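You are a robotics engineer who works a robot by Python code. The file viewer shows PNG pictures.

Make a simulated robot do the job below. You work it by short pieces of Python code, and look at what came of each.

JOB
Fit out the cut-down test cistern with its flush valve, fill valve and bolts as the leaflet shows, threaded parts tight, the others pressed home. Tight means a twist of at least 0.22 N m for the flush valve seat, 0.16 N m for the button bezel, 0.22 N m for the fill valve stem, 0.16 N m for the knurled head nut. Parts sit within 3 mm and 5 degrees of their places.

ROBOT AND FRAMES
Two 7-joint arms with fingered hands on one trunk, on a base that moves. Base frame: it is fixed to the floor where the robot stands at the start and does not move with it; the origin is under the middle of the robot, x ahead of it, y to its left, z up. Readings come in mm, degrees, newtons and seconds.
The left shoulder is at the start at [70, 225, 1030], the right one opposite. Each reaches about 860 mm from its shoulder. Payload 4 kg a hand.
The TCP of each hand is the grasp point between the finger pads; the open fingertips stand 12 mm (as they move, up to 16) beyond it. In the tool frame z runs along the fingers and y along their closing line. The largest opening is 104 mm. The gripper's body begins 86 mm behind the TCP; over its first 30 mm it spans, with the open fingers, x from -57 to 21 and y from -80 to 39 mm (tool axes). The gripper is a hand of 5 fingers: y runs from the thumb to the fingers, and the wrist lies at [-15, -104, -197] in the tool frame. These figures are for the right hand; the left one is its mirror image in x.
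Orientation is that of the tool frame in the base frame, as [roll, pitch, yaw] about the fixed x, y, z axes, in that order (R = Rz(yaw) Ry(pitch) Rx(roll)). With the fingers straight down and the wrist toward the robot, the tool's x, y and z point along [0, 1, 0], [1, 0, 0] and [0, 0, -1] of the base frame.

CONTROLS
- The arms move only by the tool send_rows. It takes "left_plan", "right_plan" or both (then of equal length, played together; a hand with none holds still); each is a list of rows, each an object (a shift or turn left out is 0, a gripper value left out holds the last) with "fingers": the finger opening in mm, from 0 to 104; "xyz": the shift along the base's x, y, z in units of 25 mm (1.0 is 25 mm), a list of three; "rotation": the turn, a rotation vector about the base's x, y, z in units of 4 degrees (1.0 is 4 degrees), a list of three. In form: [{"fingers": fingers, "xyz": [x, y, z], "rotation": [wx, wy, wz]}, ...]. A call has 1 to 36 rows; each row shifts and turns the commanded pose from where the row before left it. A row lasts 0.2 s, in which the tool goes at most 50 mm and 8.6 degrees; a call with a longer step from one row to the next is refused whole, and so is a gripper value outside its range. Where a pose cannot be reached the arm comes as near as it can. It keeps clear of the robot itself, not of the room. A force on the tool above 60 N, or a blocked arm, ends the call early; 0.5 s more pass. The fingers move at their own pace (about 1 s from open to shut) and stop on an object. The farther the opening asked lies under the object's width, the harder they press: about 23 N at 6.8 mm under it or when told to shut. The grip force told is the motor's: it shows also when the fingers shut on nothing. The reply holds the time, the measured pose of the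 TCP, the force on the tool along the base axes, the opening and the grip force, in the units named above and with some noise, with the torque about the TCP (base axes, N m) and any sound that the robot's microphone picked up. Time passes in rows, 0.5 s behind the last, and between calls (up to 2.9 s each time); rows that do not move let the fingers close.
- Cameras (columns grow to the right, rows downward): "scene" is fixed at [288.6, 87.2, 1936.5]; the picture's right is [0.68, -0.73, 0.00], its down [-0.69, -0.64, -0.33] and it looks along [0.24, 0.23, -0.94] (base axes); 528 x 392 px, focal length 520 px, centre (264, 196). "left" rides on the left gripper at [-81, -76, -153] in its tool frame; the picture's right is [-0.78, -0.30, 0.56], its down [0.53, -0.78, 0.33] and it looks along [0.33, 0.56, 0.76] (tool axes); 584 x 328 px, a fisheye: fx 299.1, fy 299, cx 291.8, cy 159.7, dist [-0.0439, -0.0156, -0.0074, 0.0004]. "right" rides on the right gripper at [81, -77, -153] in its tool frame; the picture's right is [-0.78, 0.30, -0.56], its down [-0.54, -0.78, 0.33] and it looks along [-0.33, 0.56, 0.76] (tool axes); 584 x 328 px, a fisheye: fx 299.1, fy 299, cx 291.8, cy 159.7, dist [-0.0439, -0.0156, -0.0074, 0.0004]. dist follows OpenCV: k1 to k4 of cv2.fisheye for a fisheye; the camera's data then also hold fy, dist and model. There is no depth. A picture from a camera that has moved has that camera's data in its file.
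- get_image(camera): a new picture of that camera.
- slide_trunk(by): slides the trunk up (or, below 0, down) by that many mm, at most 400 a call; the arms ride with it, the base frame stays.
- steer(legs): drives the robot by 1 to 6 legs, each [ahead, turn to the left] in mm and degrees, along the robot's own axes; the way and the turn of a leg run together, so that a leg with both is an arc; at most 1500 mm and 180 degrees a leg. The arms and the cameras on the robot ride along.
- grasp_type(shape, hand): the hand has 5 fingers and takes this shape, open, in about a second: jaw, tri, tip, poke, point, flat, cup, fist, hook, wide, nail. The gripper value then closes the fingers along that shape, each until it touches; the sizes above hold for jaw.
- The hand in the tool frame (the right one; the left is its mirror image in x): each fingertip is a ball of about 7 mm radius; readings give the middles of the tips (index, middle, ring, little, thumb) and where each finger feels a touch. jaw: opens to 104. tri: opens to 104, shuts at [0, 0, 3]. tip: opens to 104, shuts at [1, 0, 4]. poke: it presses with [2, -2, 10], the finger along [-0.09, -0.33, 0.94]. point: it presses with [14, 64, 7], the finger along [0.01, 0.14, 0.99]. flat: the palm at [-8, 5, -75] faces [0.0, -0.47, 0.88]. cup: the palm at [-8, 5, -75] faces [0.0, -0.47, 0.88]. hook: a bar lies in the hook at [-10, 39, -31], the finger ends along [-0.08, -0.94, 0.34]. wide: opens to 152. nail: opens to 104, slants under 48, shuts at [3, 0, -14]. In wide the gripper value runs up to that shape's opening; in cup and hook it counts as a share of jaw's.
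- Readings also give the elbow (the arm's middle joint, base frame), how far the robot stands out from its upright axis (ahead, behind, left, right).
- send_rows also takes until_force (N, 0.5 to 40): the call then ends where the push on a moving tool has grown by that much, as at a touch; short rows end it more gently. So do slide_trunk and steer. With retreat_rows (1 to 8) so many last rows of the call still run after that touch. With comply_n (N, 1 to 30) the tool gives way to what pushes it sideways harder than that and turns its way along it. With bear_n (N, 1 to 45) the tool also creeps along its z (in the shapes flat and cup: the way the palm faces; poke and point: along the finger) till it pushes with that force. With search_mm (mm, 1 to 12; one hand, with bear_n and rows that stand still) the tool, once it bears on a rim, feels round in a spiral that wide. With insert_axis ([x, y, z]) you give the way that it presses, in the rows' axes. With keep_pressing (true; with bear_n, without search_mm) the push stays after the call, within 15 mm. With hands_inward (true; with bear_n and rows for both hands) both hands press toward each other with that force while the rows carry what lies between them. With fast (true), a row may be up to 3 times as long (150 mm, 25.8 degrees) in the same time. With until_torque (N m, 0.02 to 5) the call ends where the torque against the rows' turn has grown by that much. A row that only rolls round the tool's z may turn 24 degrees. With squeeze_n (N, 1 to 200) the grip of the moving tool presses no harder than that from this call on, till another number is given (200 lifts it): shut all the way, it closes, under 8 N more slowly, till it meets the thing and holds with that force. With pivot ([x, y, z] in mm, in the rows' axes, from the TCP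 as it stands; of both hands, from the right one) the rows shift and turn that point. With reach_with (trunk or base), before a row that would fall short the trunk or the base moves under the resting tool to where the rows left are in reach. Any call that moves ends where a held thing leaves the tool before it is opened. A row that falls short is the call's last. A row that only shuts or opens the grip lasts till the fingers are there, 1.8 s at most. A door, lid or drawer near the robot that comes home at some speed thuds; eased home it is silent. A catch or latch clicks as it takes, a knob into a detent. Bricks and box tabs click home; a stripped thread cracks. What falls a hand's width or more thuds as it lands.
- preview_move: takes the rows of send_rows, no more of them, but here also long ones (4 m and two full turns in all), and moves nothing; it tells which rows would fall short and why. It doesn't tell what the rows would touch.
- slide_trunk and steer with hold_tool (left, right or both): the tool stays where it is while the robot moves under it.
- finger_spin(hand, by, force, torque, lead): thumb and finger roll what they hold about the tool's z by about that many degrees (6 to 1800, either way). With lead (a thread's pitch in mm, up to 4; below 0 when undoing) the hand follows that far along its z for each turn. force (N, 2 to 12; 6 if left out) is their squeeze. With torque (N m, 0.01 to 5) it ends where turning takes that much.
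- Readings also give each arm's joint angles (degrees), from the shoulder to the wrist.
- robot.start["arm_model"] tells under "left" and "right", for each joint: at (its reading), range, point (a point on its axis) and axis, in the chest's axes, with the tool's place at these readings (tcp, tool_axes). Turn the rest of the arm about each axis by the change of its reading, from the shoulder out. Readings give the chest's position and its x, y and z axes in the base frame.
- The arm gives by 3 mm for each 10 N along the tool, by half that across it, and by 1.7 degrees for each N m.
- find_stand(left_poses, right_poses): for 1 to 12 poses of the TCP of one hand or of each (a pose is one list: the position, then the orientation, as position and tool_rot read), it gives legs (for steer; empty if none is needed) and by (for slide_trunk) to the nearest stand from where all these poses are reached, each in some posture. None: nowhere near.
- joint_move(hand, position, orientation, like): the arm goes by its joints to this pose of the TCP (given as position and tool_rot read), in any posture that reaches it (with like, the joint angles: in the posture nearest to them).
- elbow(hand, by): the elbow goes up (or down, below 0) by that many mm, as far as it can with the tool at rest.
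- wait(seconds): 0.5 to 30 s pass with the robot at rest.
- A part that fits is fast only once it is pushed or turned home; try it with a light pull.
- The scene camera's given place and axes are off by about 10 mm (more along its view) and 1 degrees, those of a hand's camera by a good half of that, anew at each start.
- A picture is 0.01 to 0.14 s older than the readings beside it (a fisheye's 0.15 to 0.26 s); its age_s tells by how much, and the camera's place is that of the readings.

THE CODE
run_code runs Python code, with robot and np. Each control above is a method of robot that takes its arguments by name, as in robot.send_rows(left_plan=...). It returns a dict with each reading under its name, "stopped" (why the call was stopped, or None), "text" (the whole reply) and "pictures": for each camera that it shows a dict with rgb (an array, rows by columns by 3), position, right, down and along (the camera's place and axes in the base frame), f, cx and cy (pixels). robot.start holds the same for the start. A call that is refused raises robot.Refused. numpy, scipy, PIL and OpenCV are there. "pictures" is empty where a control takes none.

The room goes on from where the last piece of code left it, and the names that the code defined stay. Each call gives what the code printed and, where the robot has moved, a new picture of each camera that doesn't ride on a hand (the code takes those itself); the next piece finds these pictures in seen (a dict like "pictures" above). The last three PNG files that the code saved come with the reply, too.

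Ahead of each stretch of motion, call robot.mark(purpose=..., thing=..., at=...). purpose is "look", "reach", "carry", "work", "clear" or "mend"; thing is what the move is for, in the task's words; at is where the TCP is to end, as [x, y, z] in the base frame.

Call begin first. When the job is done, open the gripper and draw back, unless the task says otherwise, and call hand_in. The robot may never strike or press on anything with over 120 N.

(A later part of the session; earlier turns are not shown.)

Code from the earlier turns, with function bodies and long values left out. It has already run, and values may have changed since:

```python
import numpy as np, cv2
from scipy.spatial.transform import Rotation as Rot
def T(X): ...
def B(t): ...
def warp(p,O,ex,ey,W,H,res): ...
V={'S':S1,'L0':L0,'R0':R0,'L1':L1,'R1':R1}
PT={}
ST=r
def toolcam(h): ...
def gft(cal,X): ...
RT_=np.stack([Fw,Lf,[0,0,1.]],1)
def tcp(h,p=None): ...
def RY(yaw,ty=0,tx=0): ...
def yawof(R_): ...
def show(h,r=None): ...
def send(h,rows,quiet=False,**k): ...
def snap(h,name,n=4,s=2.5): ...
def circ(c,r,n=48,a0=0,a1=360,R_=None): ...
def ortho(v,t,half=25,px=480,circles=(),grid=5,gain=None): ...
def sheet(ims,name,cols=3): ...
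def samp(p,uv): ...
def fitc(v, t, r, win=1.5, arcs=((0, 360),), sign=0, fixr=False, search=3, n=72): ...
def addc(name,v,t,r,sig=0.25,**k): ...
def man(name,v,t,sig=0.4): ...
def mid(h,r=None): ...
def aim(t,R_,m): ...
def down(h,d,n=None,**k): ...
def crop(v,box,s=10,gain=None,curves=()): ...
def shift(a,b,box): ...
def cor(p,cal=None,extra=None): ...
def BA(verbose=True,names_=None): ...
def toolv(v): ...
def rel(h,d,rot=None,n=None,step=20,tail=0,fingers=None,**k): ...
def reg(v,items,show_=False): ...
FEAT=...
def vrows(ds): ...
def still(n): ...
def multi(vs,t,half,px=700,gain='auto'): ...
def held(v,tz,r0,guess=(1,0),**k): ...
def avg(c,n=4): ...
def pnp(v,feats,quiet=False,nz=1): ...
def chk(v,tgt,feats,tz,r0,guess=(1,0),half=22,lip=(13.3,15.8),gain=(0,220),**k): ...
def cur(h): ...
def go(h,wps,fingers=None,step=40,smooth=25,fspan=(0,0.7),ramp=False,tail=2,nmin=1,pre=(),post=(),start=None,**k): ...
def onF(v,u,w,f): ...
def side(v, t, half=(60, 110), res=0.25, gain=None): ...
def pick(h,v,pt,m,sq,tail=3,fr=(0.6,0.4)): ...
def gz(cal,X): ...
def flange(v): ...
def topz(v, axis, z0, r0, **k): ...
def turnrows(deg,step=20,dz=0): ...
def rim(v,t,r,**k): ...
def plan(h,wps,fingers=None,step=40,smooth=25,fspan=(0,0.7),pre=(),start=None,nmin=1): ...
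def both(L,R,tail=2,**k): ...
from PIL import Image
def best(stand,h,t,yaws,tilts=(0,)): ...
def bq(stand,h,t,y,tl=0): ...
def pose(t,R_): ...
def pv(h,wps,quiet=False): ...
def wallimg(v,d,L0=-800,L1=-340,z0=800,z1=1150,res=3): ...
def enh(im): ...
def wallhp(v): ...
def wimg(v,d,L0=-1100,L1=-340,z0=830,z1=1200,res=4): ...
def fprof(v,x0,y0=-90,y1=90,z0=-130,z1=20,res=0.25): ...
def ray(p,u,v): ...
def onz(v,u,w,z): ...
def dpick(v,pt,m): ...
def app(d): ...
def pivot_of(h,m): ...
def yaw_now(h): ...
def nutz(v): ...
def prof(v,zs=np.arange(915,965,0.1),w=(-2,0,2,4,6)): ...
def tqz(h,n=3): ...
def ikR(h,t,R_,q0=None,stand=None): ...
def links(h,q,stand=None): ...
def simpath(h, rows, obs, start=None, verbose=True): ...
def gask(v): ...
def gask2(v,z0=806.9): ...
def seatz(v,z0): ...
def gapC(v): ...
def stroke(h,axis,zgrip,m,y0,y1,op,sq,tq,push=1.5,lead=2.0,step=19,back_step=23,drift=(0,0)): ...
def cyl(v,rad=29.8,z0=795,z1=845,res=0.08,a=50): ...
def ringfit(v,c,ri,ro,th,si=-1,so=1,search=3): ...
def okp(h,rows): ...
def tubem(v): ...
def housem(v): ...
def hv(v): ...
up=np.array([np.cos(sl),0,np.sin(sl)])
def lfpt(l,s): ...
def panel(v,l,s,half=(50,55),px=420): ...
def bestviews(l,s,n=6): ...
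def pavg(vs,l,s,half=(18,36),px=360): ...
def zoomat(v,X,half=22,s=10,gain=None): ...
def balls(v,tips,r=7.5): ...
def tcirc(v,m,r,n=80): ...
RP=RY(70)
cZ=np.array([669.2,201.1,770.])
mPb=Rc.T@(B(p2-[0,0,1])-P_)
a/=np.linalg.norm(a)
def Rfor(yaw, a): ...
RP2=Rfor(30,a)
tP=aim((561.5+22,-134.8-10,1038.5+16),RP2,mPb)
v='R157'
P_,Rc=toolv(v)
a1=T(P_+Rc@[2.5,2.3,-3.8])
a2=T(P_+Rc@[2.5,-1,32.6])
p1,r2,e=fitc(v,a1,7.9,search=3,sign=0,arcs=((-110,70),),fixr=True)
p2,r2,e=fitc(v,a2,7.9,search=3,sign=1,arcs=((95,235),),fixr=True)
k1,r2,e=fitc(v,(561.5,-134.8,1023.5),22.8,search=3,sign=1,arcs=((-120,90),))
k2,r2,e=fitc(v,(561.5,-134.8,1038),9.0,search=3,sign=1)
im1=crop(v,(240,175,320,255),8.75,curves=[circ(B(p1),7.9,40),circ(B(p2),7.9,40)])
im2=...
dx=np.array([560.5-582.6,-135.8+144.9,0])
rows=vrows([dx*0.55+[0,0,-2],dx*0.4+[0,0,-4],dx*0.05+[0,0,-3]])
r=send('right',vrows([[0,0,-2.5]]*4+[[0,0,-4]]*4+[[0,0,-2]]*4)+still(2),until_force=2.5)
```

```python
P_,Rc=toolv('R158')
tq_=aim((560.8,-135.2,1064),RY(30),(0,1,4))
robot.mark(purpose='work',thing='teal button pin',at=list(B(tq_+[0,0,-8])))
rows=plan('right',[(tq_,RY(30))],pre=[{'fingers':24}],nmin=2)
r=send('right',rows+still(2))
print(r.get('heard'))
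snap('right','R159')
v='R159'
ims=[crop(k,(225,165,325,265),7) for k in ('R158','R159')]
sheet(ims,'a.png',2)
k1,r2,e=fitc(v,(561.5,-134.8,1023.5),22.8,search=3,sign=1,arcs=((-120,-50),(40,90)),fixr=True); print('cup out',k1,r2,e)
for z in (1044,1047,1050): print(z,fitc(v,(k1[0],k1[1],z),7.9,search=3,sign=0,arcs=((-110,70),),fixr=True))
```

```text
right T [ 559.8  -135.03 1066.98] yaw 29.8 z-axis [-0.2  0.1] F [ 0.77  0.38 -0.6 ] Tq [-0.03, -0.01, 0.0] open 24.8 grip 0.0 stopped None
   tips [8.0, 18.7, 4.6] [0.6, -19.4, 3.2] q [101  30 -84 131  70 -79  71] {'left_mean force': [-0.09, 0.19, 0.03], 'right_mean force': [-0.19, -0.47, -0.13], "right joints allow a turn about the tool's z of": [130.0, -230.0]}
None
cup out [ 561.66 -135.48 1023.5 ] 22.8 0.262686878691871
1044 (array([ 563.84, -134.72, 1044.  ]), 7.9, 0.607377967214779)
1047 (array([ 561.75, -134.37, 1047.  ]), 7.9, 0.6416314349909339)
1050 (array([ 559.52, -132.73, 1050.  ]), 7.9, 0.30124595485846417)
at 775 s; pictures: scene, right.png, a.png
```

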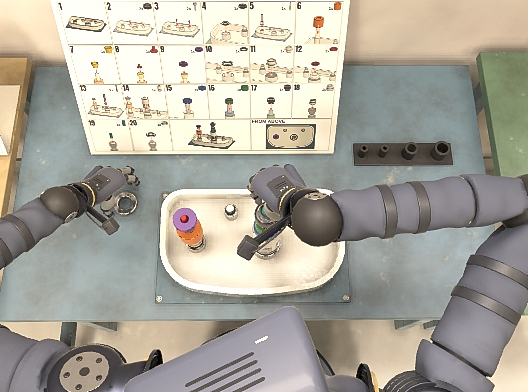

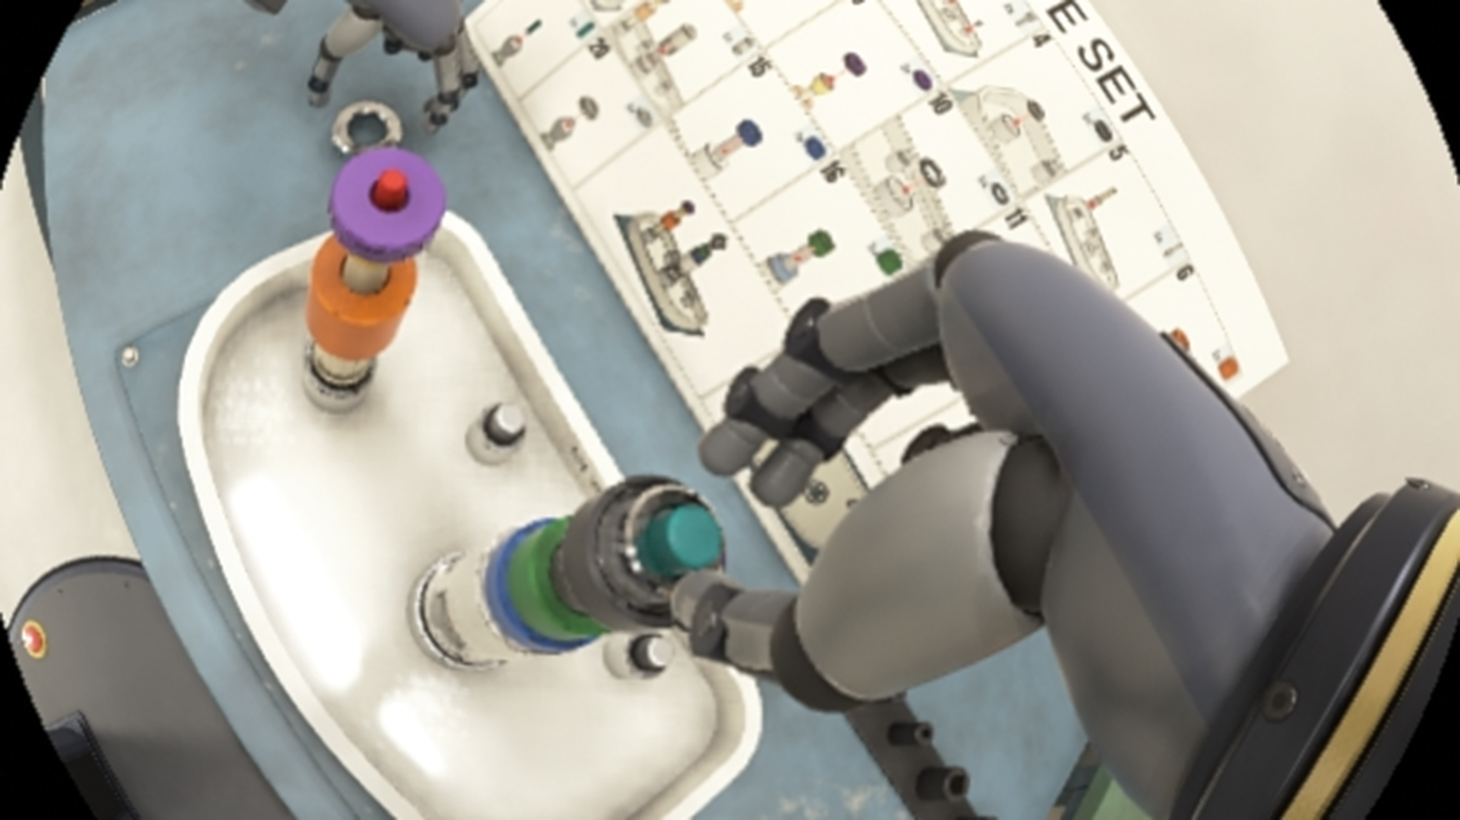

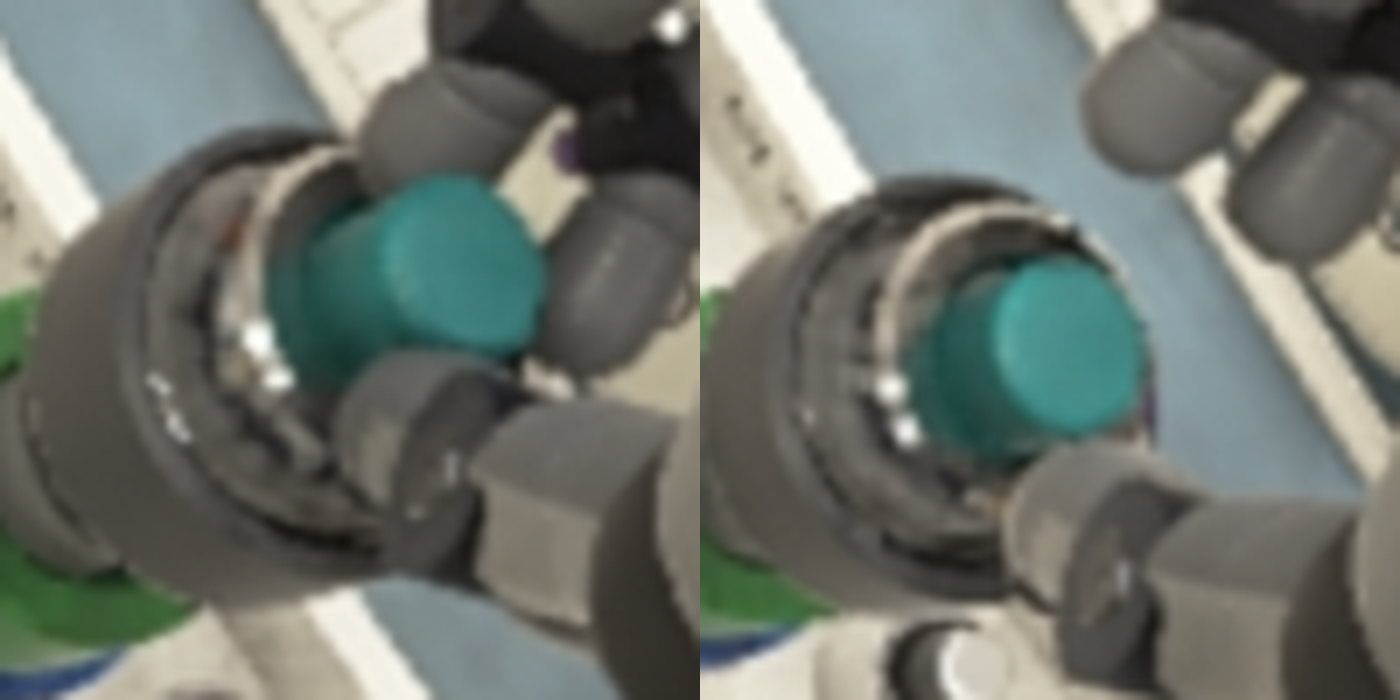

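```python
P_,Rc=toolv('R159')
d=aim((561.4,-135.0,1058),Rc,(0,1.5,4))-T(P_); print(d)
rows=vrows([d*0.5,d*0.5]); rows[0]['fingers']=3
r=send('right',rows+still(2),squeeze_n=22)
r=send('right',still(8),bear_n=9,insert_axis=[0,0,-1])
print(r.get('heard'),ST['right_fingertips'])
snap('right','R160')
```

```text
[ 0.31 -0.72 -4.98]
right T [ 560.   -136.37 1061.18] yaw 29.9 z-axis [-0.2  0.1] F [0.82 0.87 0.1 ] Tq [0.01, -0.04, 0.01] open 6.2 grip 8.7 stopped None
   tips [7.7, 5.9, 2.9] [1.9, -6.8, 1.1] q [100  30 -85 132  69 -78  71] {'left_mean force': [-0.26, -0.01, -0.07], 'right_mean force': [0.14, -0.49, -0.48], "right joints allow a turn about the tool's z of": [130.0, -230.0]}
right T [ 559.28 -134.87 1060.9 ] yaw 29.8 z-axis [0.2 0.4] F [ 0.23 -0.49  8.7 ] Tq [0.11, -0.07, 0.02] open 4.0 grip 0.1 stopped None
   tips [9.6, 8.8, 3.6] [0.4, -8.3, 2.5] q [100  30 -85 132  68 -78  72] {'left_mean force': [0.13, 0.05, 0.17], 'right_mean force': [0.18, -0.12, 8.36], 'right_touch': [[6.2, 12.4, 11.5], None, None, None, None], "right joints allow a turn about the tool's z of": [130.0, -230.0]}
None [[9.6, 8.8, 3.6], [-8.9, 8.9, 4.1], [-25.3, -7.3, -55.3], [-36.4, -7.8, -62.2], [0.4, -8.3, 2.5]]
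at 778 s; pictures: scene, right.png
```

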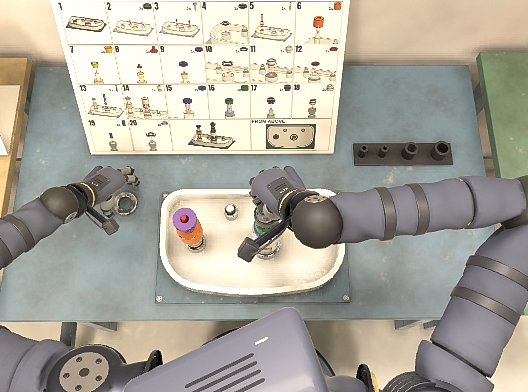

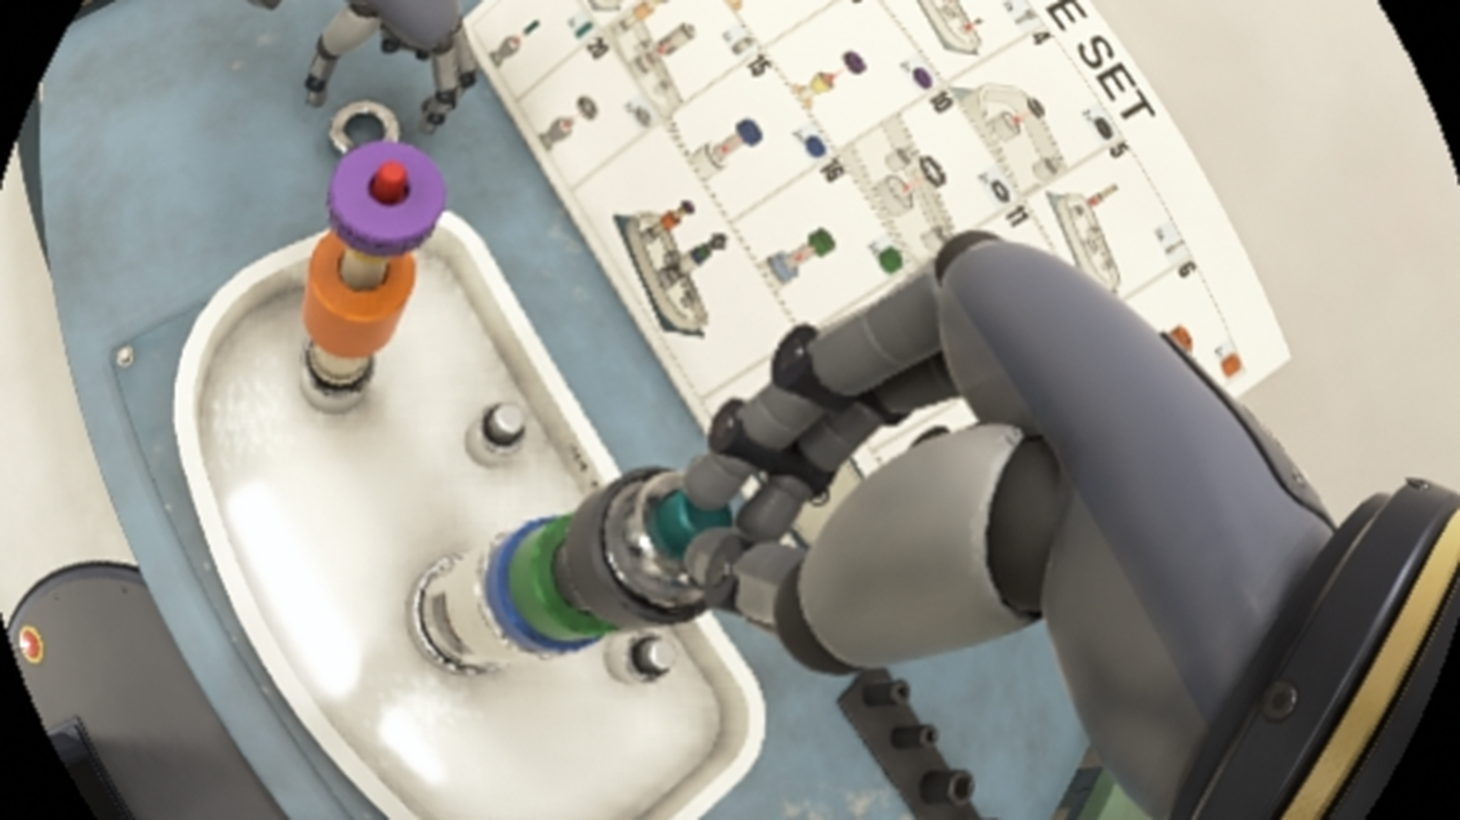

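```python
ims=[crop(k,(215,165,315,265),7,gain=(0,220)) for k in ('R159','R160')]
sheet(ims,'a.png',2)
sheet([side(k,(561.5,-135.0,1020),half=(35,50),res=0.15,gain=(0,220)) for k in ('R157','R159','R160')],'b.png',3)
```

```text
at 778 s; pictures: a.png, b.png
```

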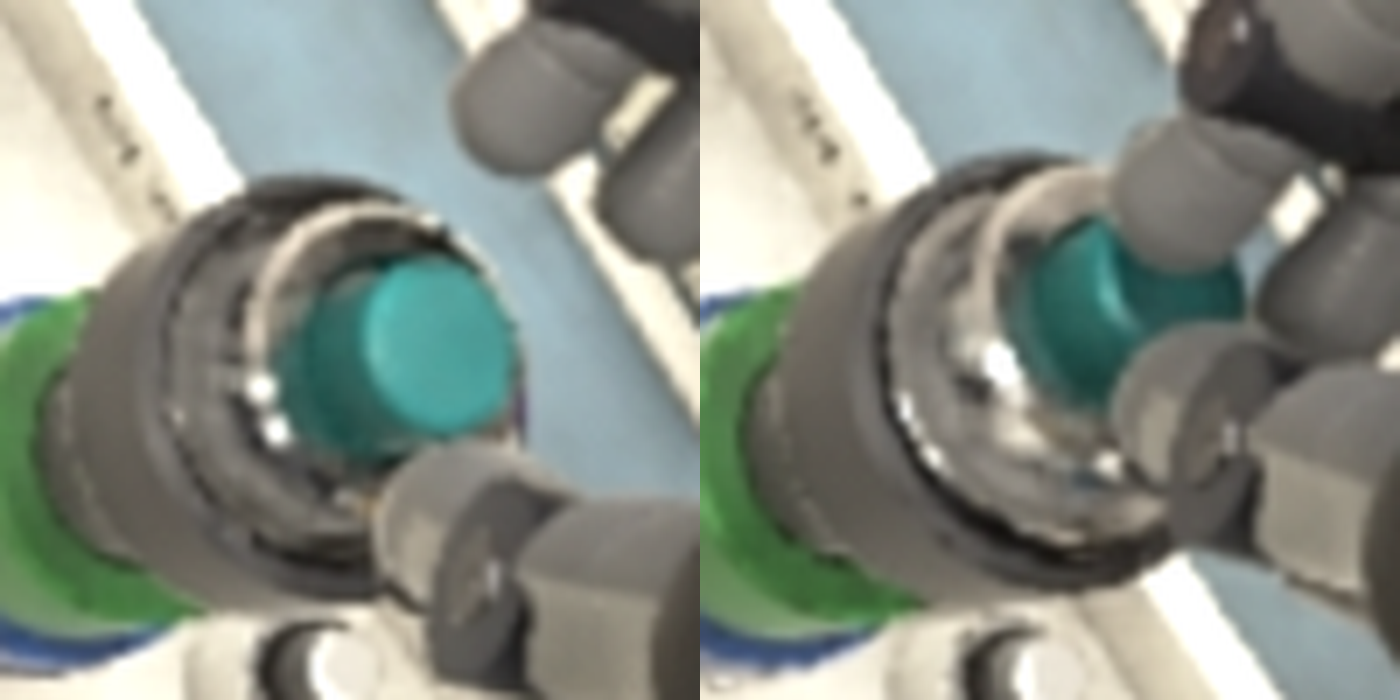

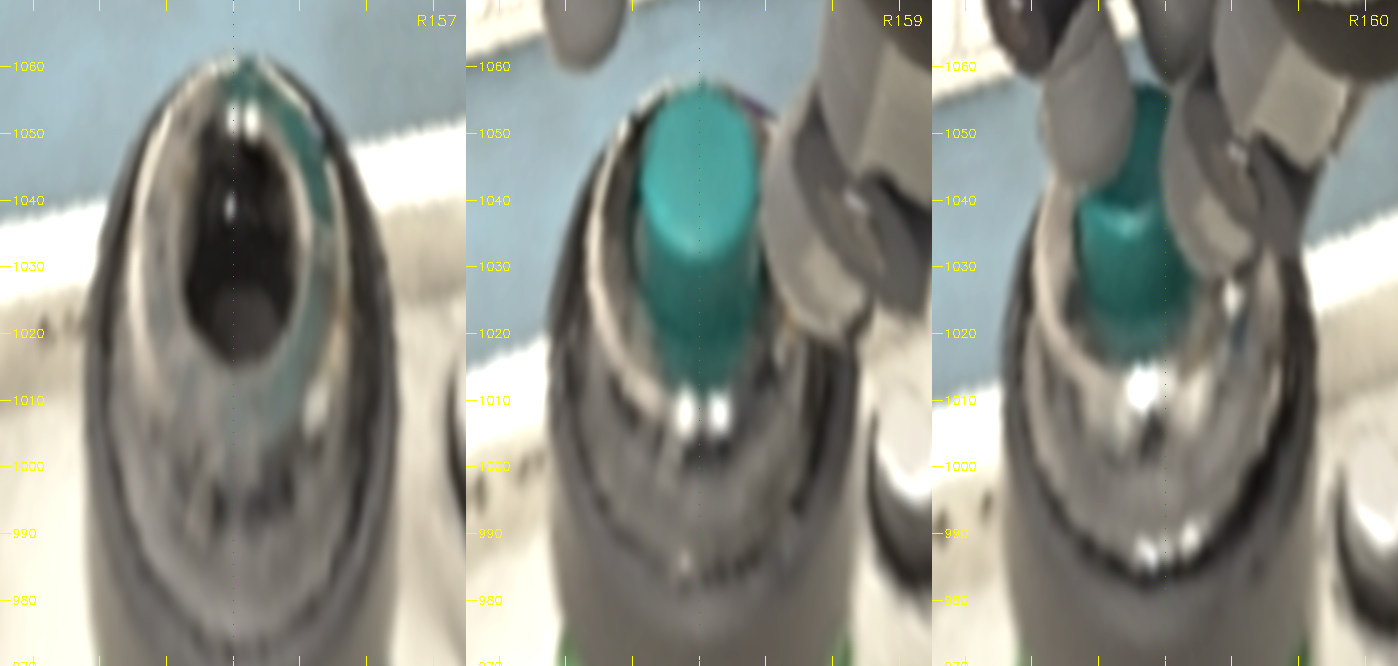

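```python
OB=[('valve',566,25.6,26,985),('cap',561.5,-135.1,23,1048),('house',561.4,-135,29,971)]
PR=T(toolv('R160')[0])
RH=RY(30,103); print(RT_.T@RH)
AX=np.array([561.4,-135.0])
hold=aim((AX[0],AX[1],1009.5),RH,(1,0,4)); zt=(RT_.T@RH)[:,2]
stby=hold-zt*62; print(hold,stby)
rowsR=plan('right',[(PR+[0,0,16],RY(30,3)),(PR+[25,-48,10],RY(30,40)),(stby,RH)],step=38,smooth=20,pre=vrows([[0,0,4]]),start=(B(PR),RY(30)))
print(len(rowsR)); simpath('right',rowsR,OB)
dL=dpick('L74',(cZ[0],cZ[1],771),(0,-1.5,3.6)); print(dL)
rowsL=still(len(rowsR)-4)+vrows([dL*0.3,dL*0.35,dL*0.25,dL*0.1])
okR=okp('right',rowsR); okL=okp('left',rowsL)
print(ikR('right',hold,RH))
if okR and okL:
    robot.mark(purpose='reach',thing='bezel (left hand); dark cap as counter-hold (right hand)',at=list(B(T(toolv('L74')[0])+dL)))
    r=both(rowsL,rowsR)
    snap('right','R161'); snap('left','L75')
```

```text
[[ 0.11  0.87 -0.49]
 [-0.19  0.5   0.84]
 [ 0.97  0.    0.22]]
[ 563.24 -138.18 1007.63] [ 593.44 -190.5   993.68]
16
{('ik', 'err'): 0}
[  1.71   1.04 -30.34]
right ok end mid tips [ 593.31 -189.81  995.  ]
left ok end mid tips [670.12 200.69 769.5 ]
([63, 48, -101, 105, 29, 40, 129], 0.0)
left T [669.41 198.67 774.  ] yaw -29.9 z-axis [-0.1  0.1] F [0.55 0.72 0.1 ] Tq [-0.01, -0.04, 0.01] open 73.7 grip 0.1 stopped None
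   tips [-8.3, 43.3, 4.1] [-0.3, -44.2, 2.6] q [ 55  74 -89 103  61 -24  16] {'left_mean force': [-0.27, -0.07, 0.24], 'right_mean force': [-0.47, -0.14, -0.24], "left joints allow a turn about the tool's z of": [0.0, 0.0], "right joints allow a turn about the tool's z of": [150.0, -100.0]}
right T [ 593.43 -191.84  994.4 ] yaw 30.1 z-axis [-28.   48.3] F [ 0.02 -0.71  0.2 ] Tq [-0.01, 0.01, -0.01] open 4.2 grip 0.0 stopped None
   tips [9.6, 8.8, 3.6] [0.4, -8.3, 2.5] q [ 24  41 -42  96 150 -53  -3] {'left_mean force': [-0.27, -0.07, 0.24], 'right_mean force': [-0.47, -0.14, -0.24], "left joints allow a turn about the tool's z of": [0.0, 0.0], "right joints allow a turn about the tool's z of": [150.0, -100.0]}
at 782 s; pictures: scene, right.png, left.png
```

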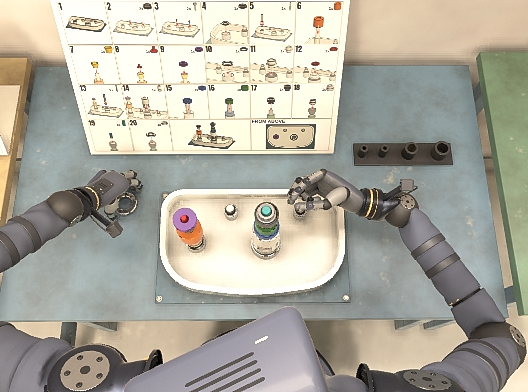

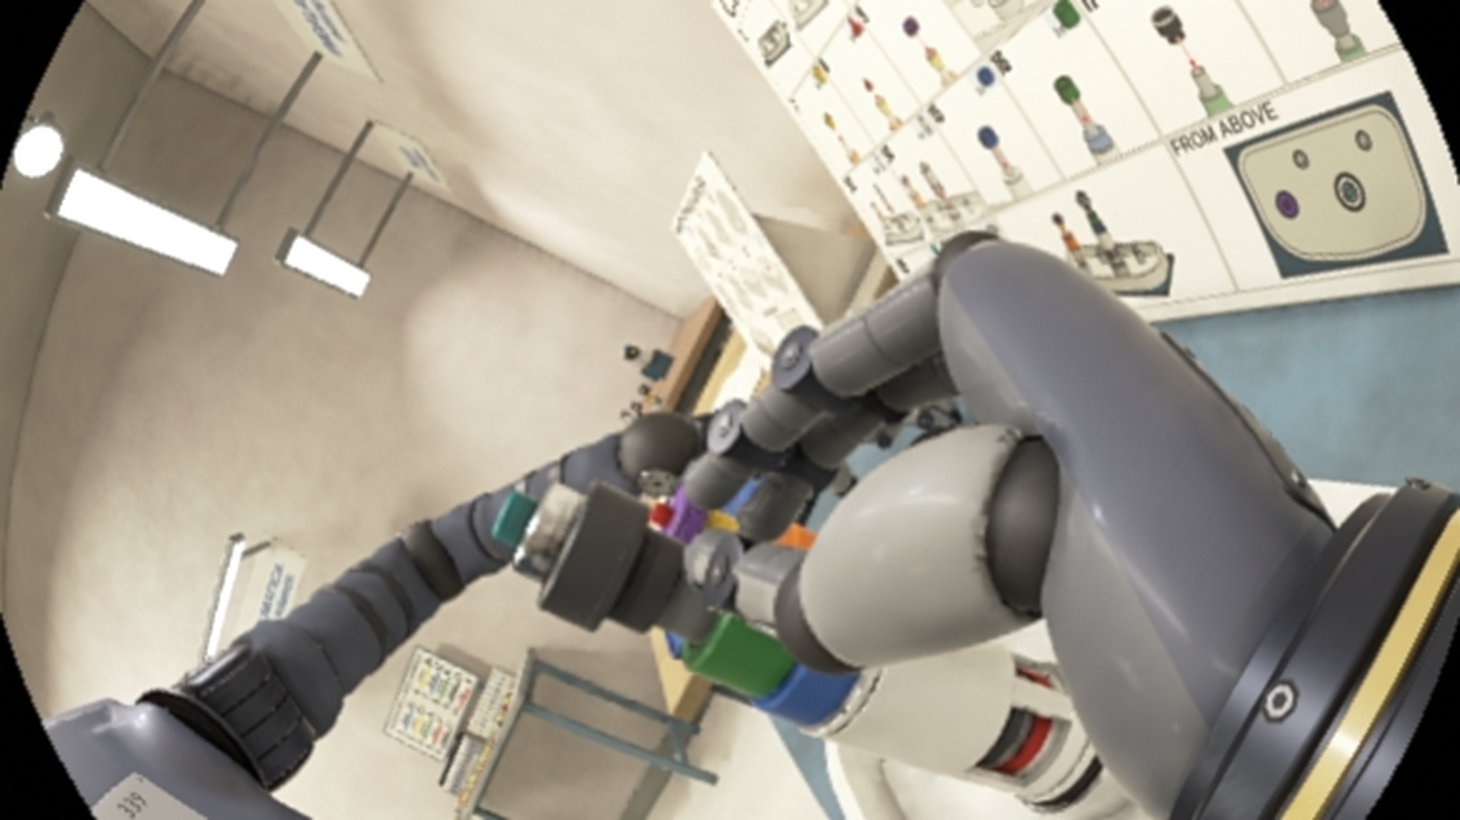

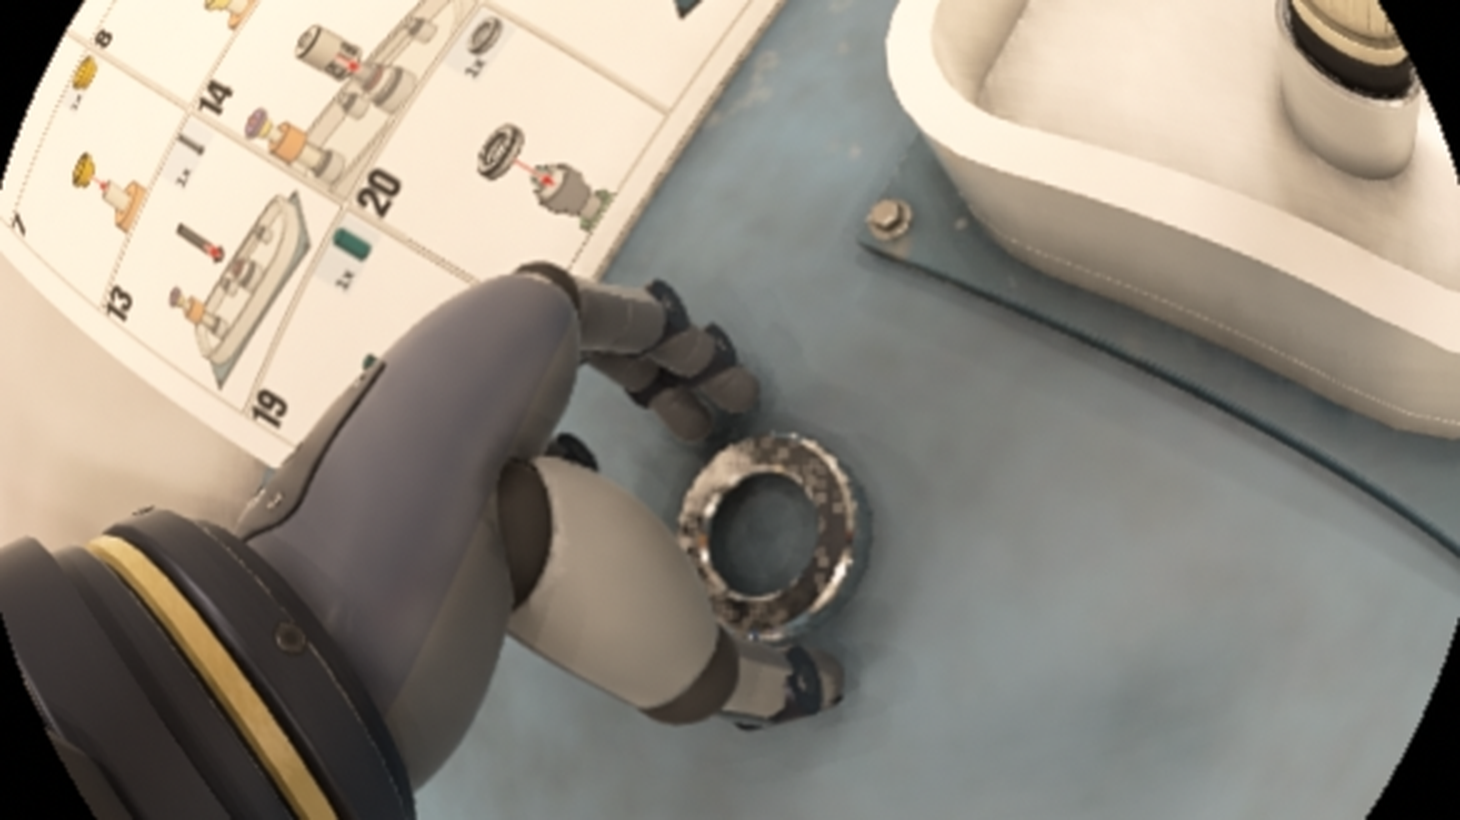

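```python
a=side('R161',(561.4,-135,1012),half=(45,50),res=0.125,gain=(0,220))
b=side('R161',(561.4,-135,885),half=(60,100),res=0.25)
sheet([a,b],'a.png',2)
v='L75'; PL,RL=toolv(v)
z1,r2,e=fitc(v,cZ,17.4,search=3,sign=1); print(z1,r2,e,RL.T@(B(z1)-PL))
print(fitc(v,cZ,28,search=3,sign=-1,arcs=((-70,30),),fixr=True))
```

```text
[667.42 199.67 770.  ] 17.158008828268656 0.18336389986153023 [-0.13 -2.21  4.  ]
(array([667.74, 199.69, 770.  ]), 28, 0.26365827303309003)
at 782 s; pictures: a.png
```

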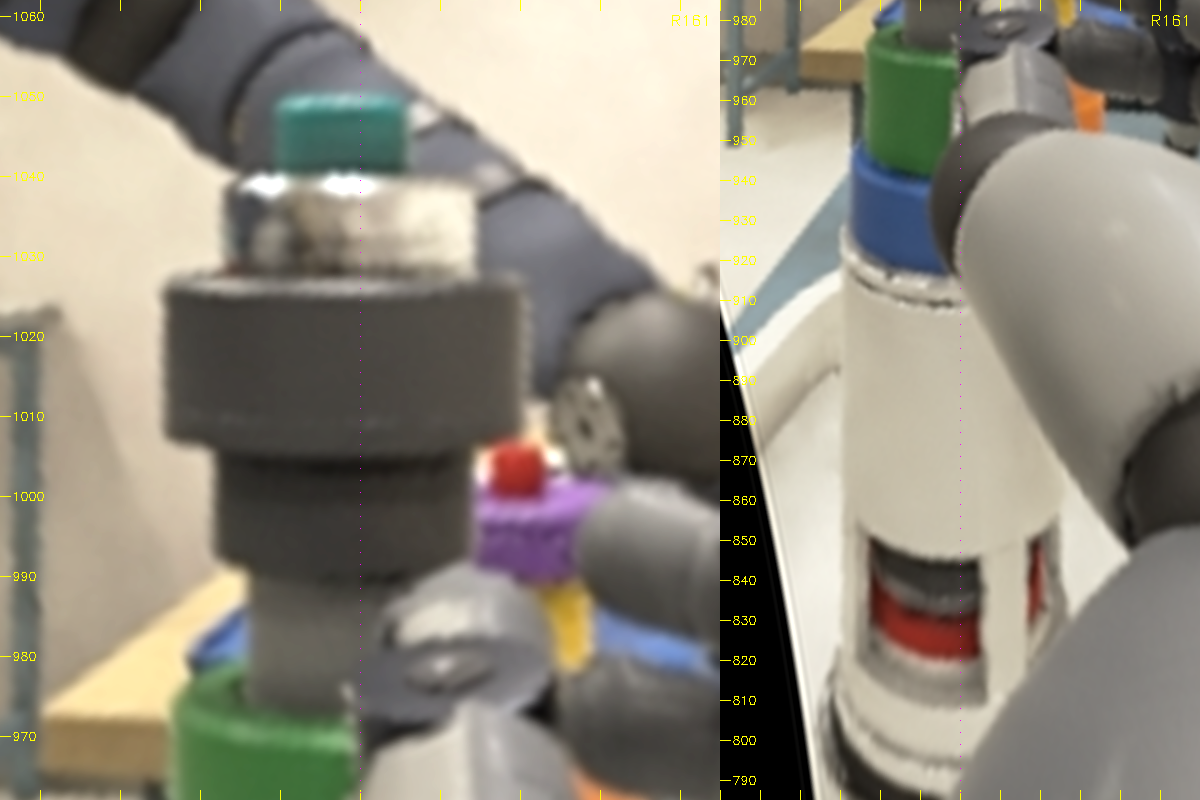

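```python
def pan(v,l,s,half=(18,36),px=360):
    q=cor(V[v]); res=2*half[0]/px
    a=warp(q,B(lfpt(l+half[0],s+half[1])),B(np.array([0,-1.,0])),B(-up),px,int(2*half[1]/res),res).astype(float)
    a=a/np.percentile(a,80,axis=(0,1)); a=np.ascontiguousarray(np.clip(a*235,0,255).astype(np.uint8))
    for y in range(0,a.shape[0],50): cv2.line(a,(0,y),(12,y),(255,0,0),1); cv2.putText(a,str(y),(14,y+4),0,0.4,(255,0,0),1)
    for x in range(0,a.shape[1],50): cv2.line(a,(x,0),(x,12),(255,0,0),1)
    cv2.putText(a,v,(px-60,30),0,0.5,(255,0,0),1); return a
sheet([pan('L75',143,42),pan('L74',143,42),pan('L67',-148,138),pan('L67',-51,138)],'a.png',4)
bv=bestviews(-10,55,14); print(bv)
sheet([pan(k,-10,55,half=(35,48),px=480) for k in bv[:3]],'b.png',3)
bv=bestviews(143,150,14); print(bv)
sheet([pan(k,143,150,half=(35,48),px=480) for k in ['L75','L74',bv[0]]],'c.png',3)
```

```text
['R68', 'R69', 'L38', 'L44', 'L49', 'L50', 'L7', 'R89', 'R85', 'R91', 'L8', 'R87', 'L37', 'L6']
['L74', 'L40', 'R55', 'R56', 'R54', 'R72', 'L16', 'L56', 'L53', 'L54', 'L55', 'L62', 'L61', 'L1']
at 782 s; pictures: a.png, b.png, c.png
```

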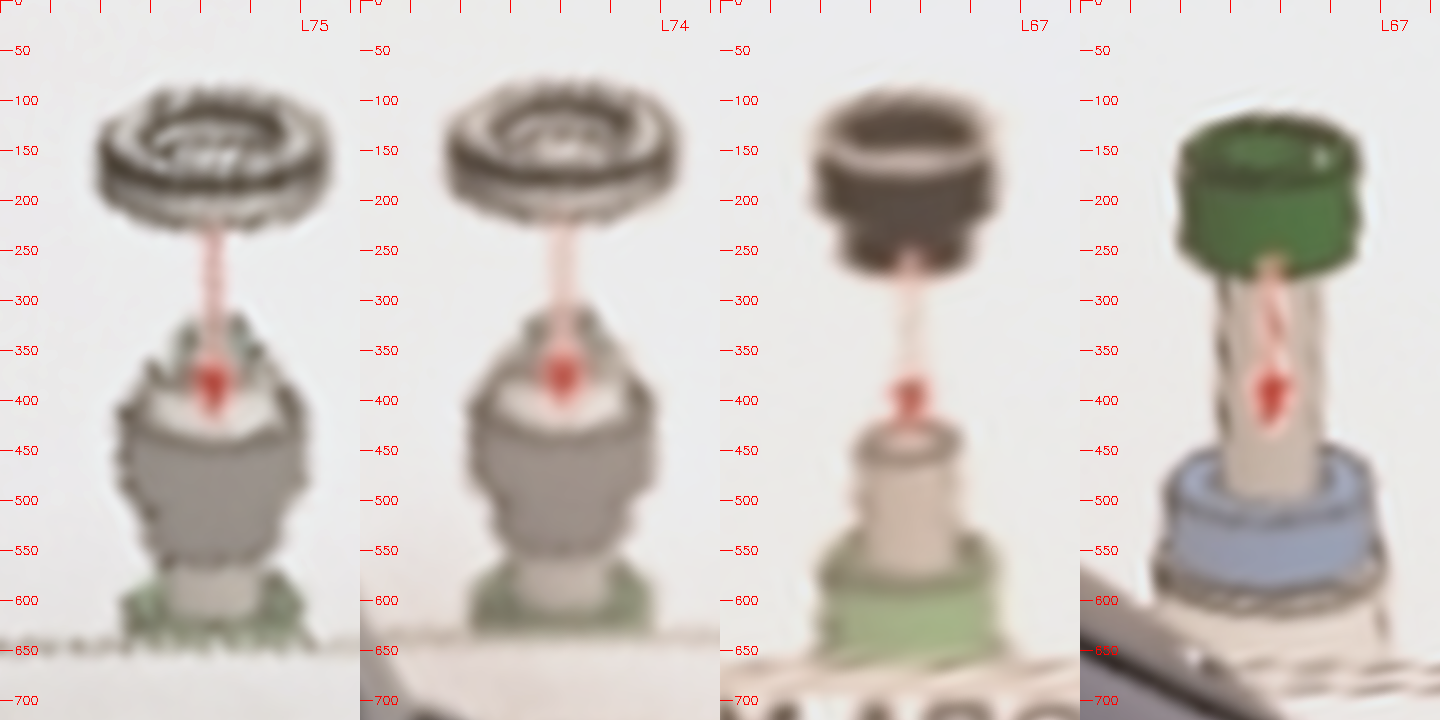

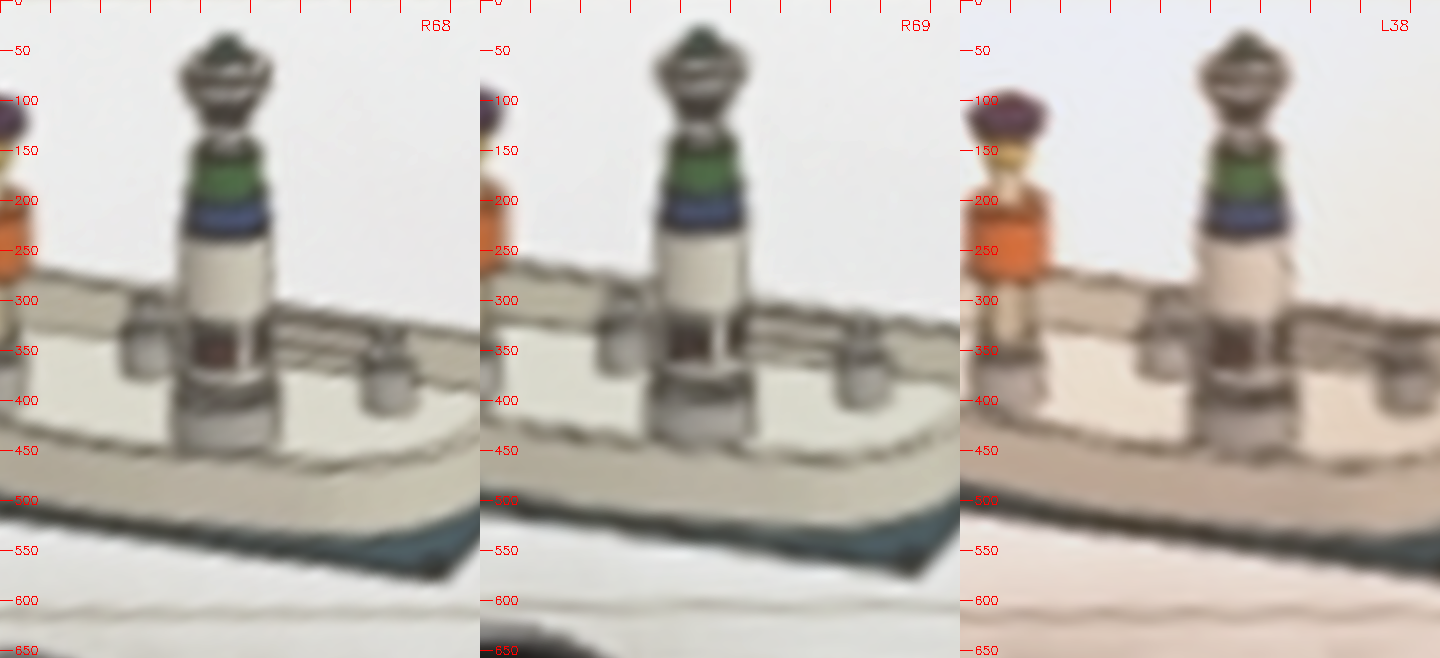

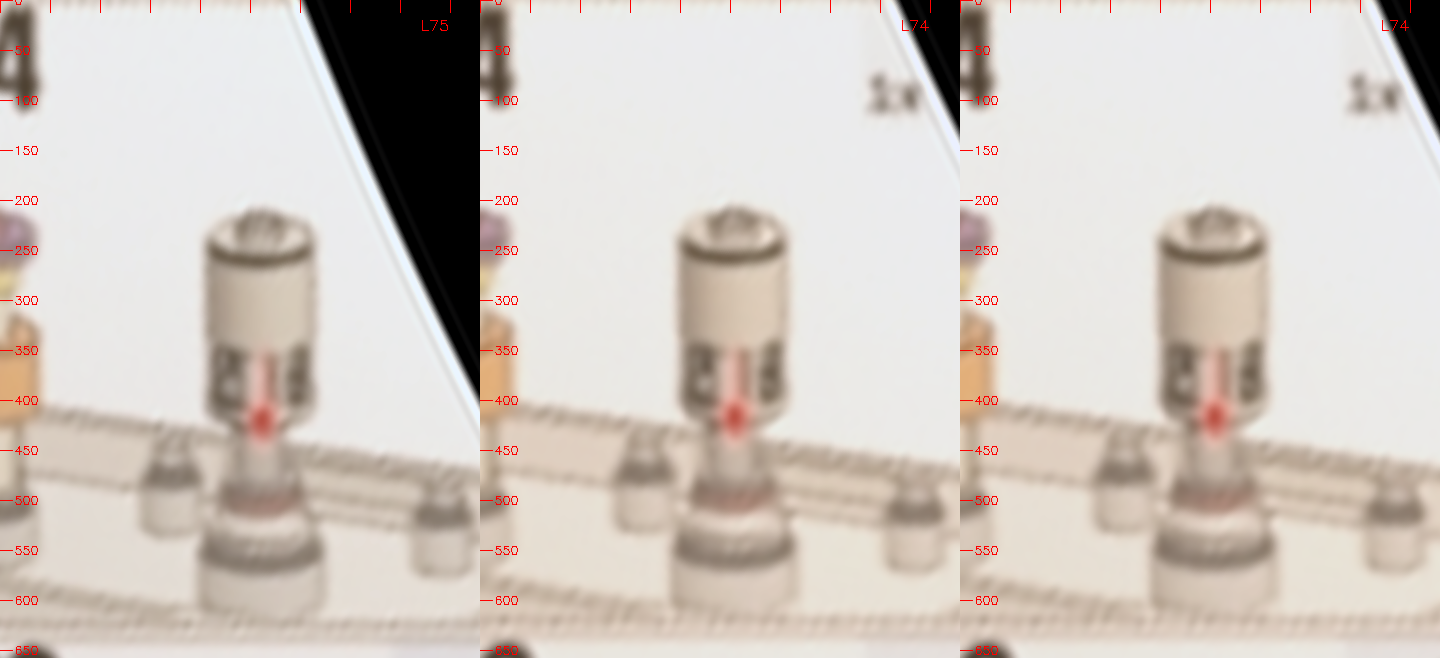

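```python
vs=['R68','R69','L38','L44','L49','L50','L7','R89','R85','R91','L8','R87','L37','L6']
print([round(np.linalg.norm(cor(V[k])['position']-B(lfpt(-8,70)))) for k in vs])
A=pavg(vs,-8,68,half=(14,35),px=420)
print(A.shape)
Image.fromarray(A).save('a.png')
P16=pavg(['L67','L68','R53','R52'],-51,138); P17=pavg(['L67','L68','L65','L66'],-148,138); P18=pavg(['R125','R124','R75','R76','R33','R32','R57','R59'],-246,138); P15=pavg(bestviews(48,138,8),48,138)
sheet([P15,P16,P17,P18],'b.png',4)
```

```text
[356, 382, 394, 448, 452, 452, 473, 458, 455, 459, 474, 463, 408, 487]
12
(1050, 420, 3)
2
4
7
4
at 782 s; pictures: a.png, b.png
```

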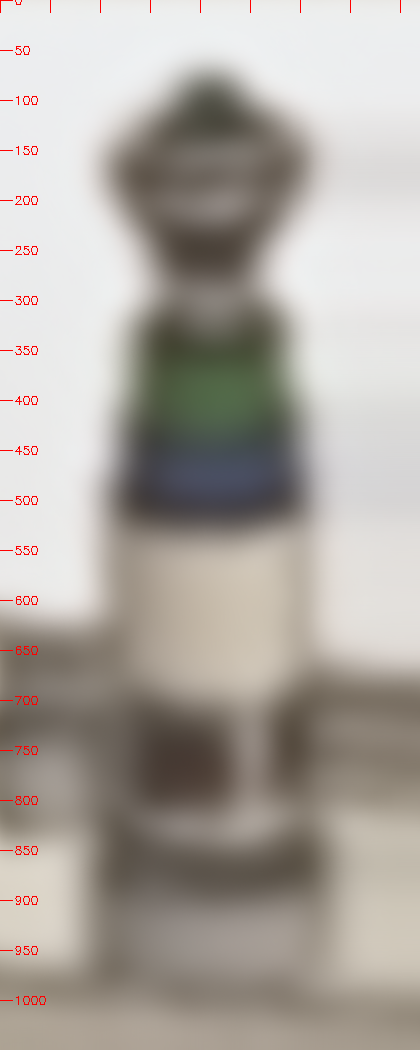

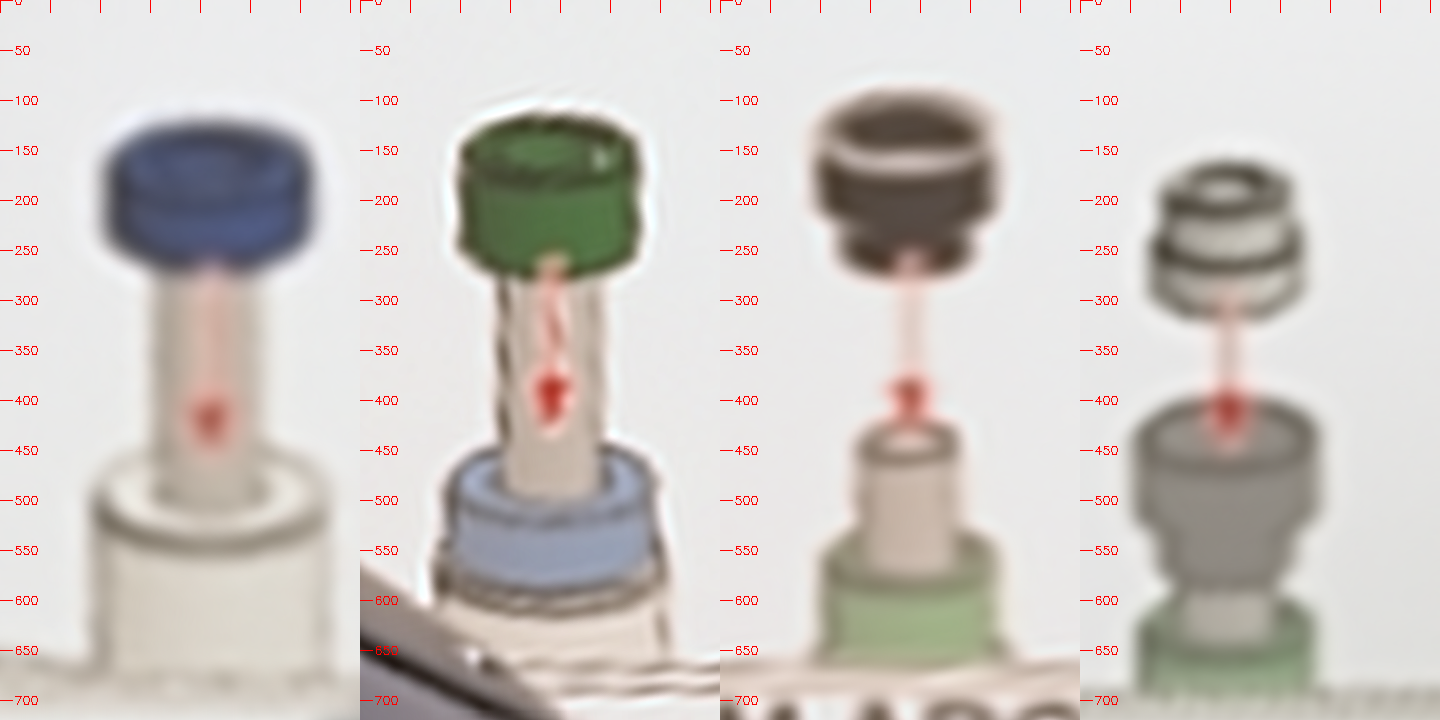

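```python
robot.mark(purpose='reach',thing='bezel',at=list(B(T(PL)+[-0.5,0.3,-2.8])))
r=send('left',vrows([[-0.5,0.3,-1.5]])+still(3),bear_n=3)
r=send('left',[{'fingers':0}]+still(3),bear_n=3,squeeze_n=9)
print(ST['left_fingertips'])
snap('left','L76',s=0)
tc=r.get('left_touch')
if tc and tc[4] is not None and tc[0] is not None and tc[1] is not None and r['left_opening']>45:
    robot.mark(purpose='carry',thing='bezel',at=list(B(np.array([561.4,-135,1065]))))
    r=send('left',vrows([[0,0,5],[0,0,8],[0,-2,12]])+still(2))
    print(ST['left_fingertips'])
snap('left','L77')
sheet([crop(k,(255,160,365,270),6.4) for k in ('L76','L77')],'a.png',2)
```

```text
left T [670.24 199.17 772.16] yaw -30.0 z-axis [0.3 0. ] F [-0.42 -0.01  3.1 ] Tq [-0.04, -0.14, 0.01] open 73.7 grip 0.0 stopped None
   tips [-8.3, 43.3, 4.1] [-0.3, -44.2, 2.6] q [ 54  74 -89 103  60 -24  17] {'left_mean force': [0.14, -0.16, 3.27], 'left_touch': [None, [10.5, 42.6, 11.4], None, None, None], 'right_mean force': [-0.22, 0.07, -0.03], "left joints allow a turn about the tool's z of": [0.0, 0.0]}
left T [671.18 199.72 772.6 ] yaw -30.0 z-axis [ 0.2 -0.1] F [0.35 0.08 4.6 ] Tq [-0.04, -0.03, 0.01] open 50.4 grip 0.1 stopped None
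   tips [-8.6, 27.5, 4.5] [0.0, -38.4, 2.8] q [ 55  74 -89 102  60 -24  16] {'left_mean force': [0.3, 0.05, 3.48], 'left_touch': [[-7.8, 27.3, 10.5], None, None, None, [-1.8, -33.4, 6.5]], 'right_mean force': [0.11, 0.18, 0.0], "left joints allow a turn about the tool's z of": [0.0, 0.0]}
[[-8.6, 27.5, 4.5], [9.0, 27.9, 3.7], [25.6, -7.4, -55.0], [36.1, -8.6, -62.5], [0.0, -38.4, 2.8]]
at 784 s; pictures: scene, left.png, a.png
```

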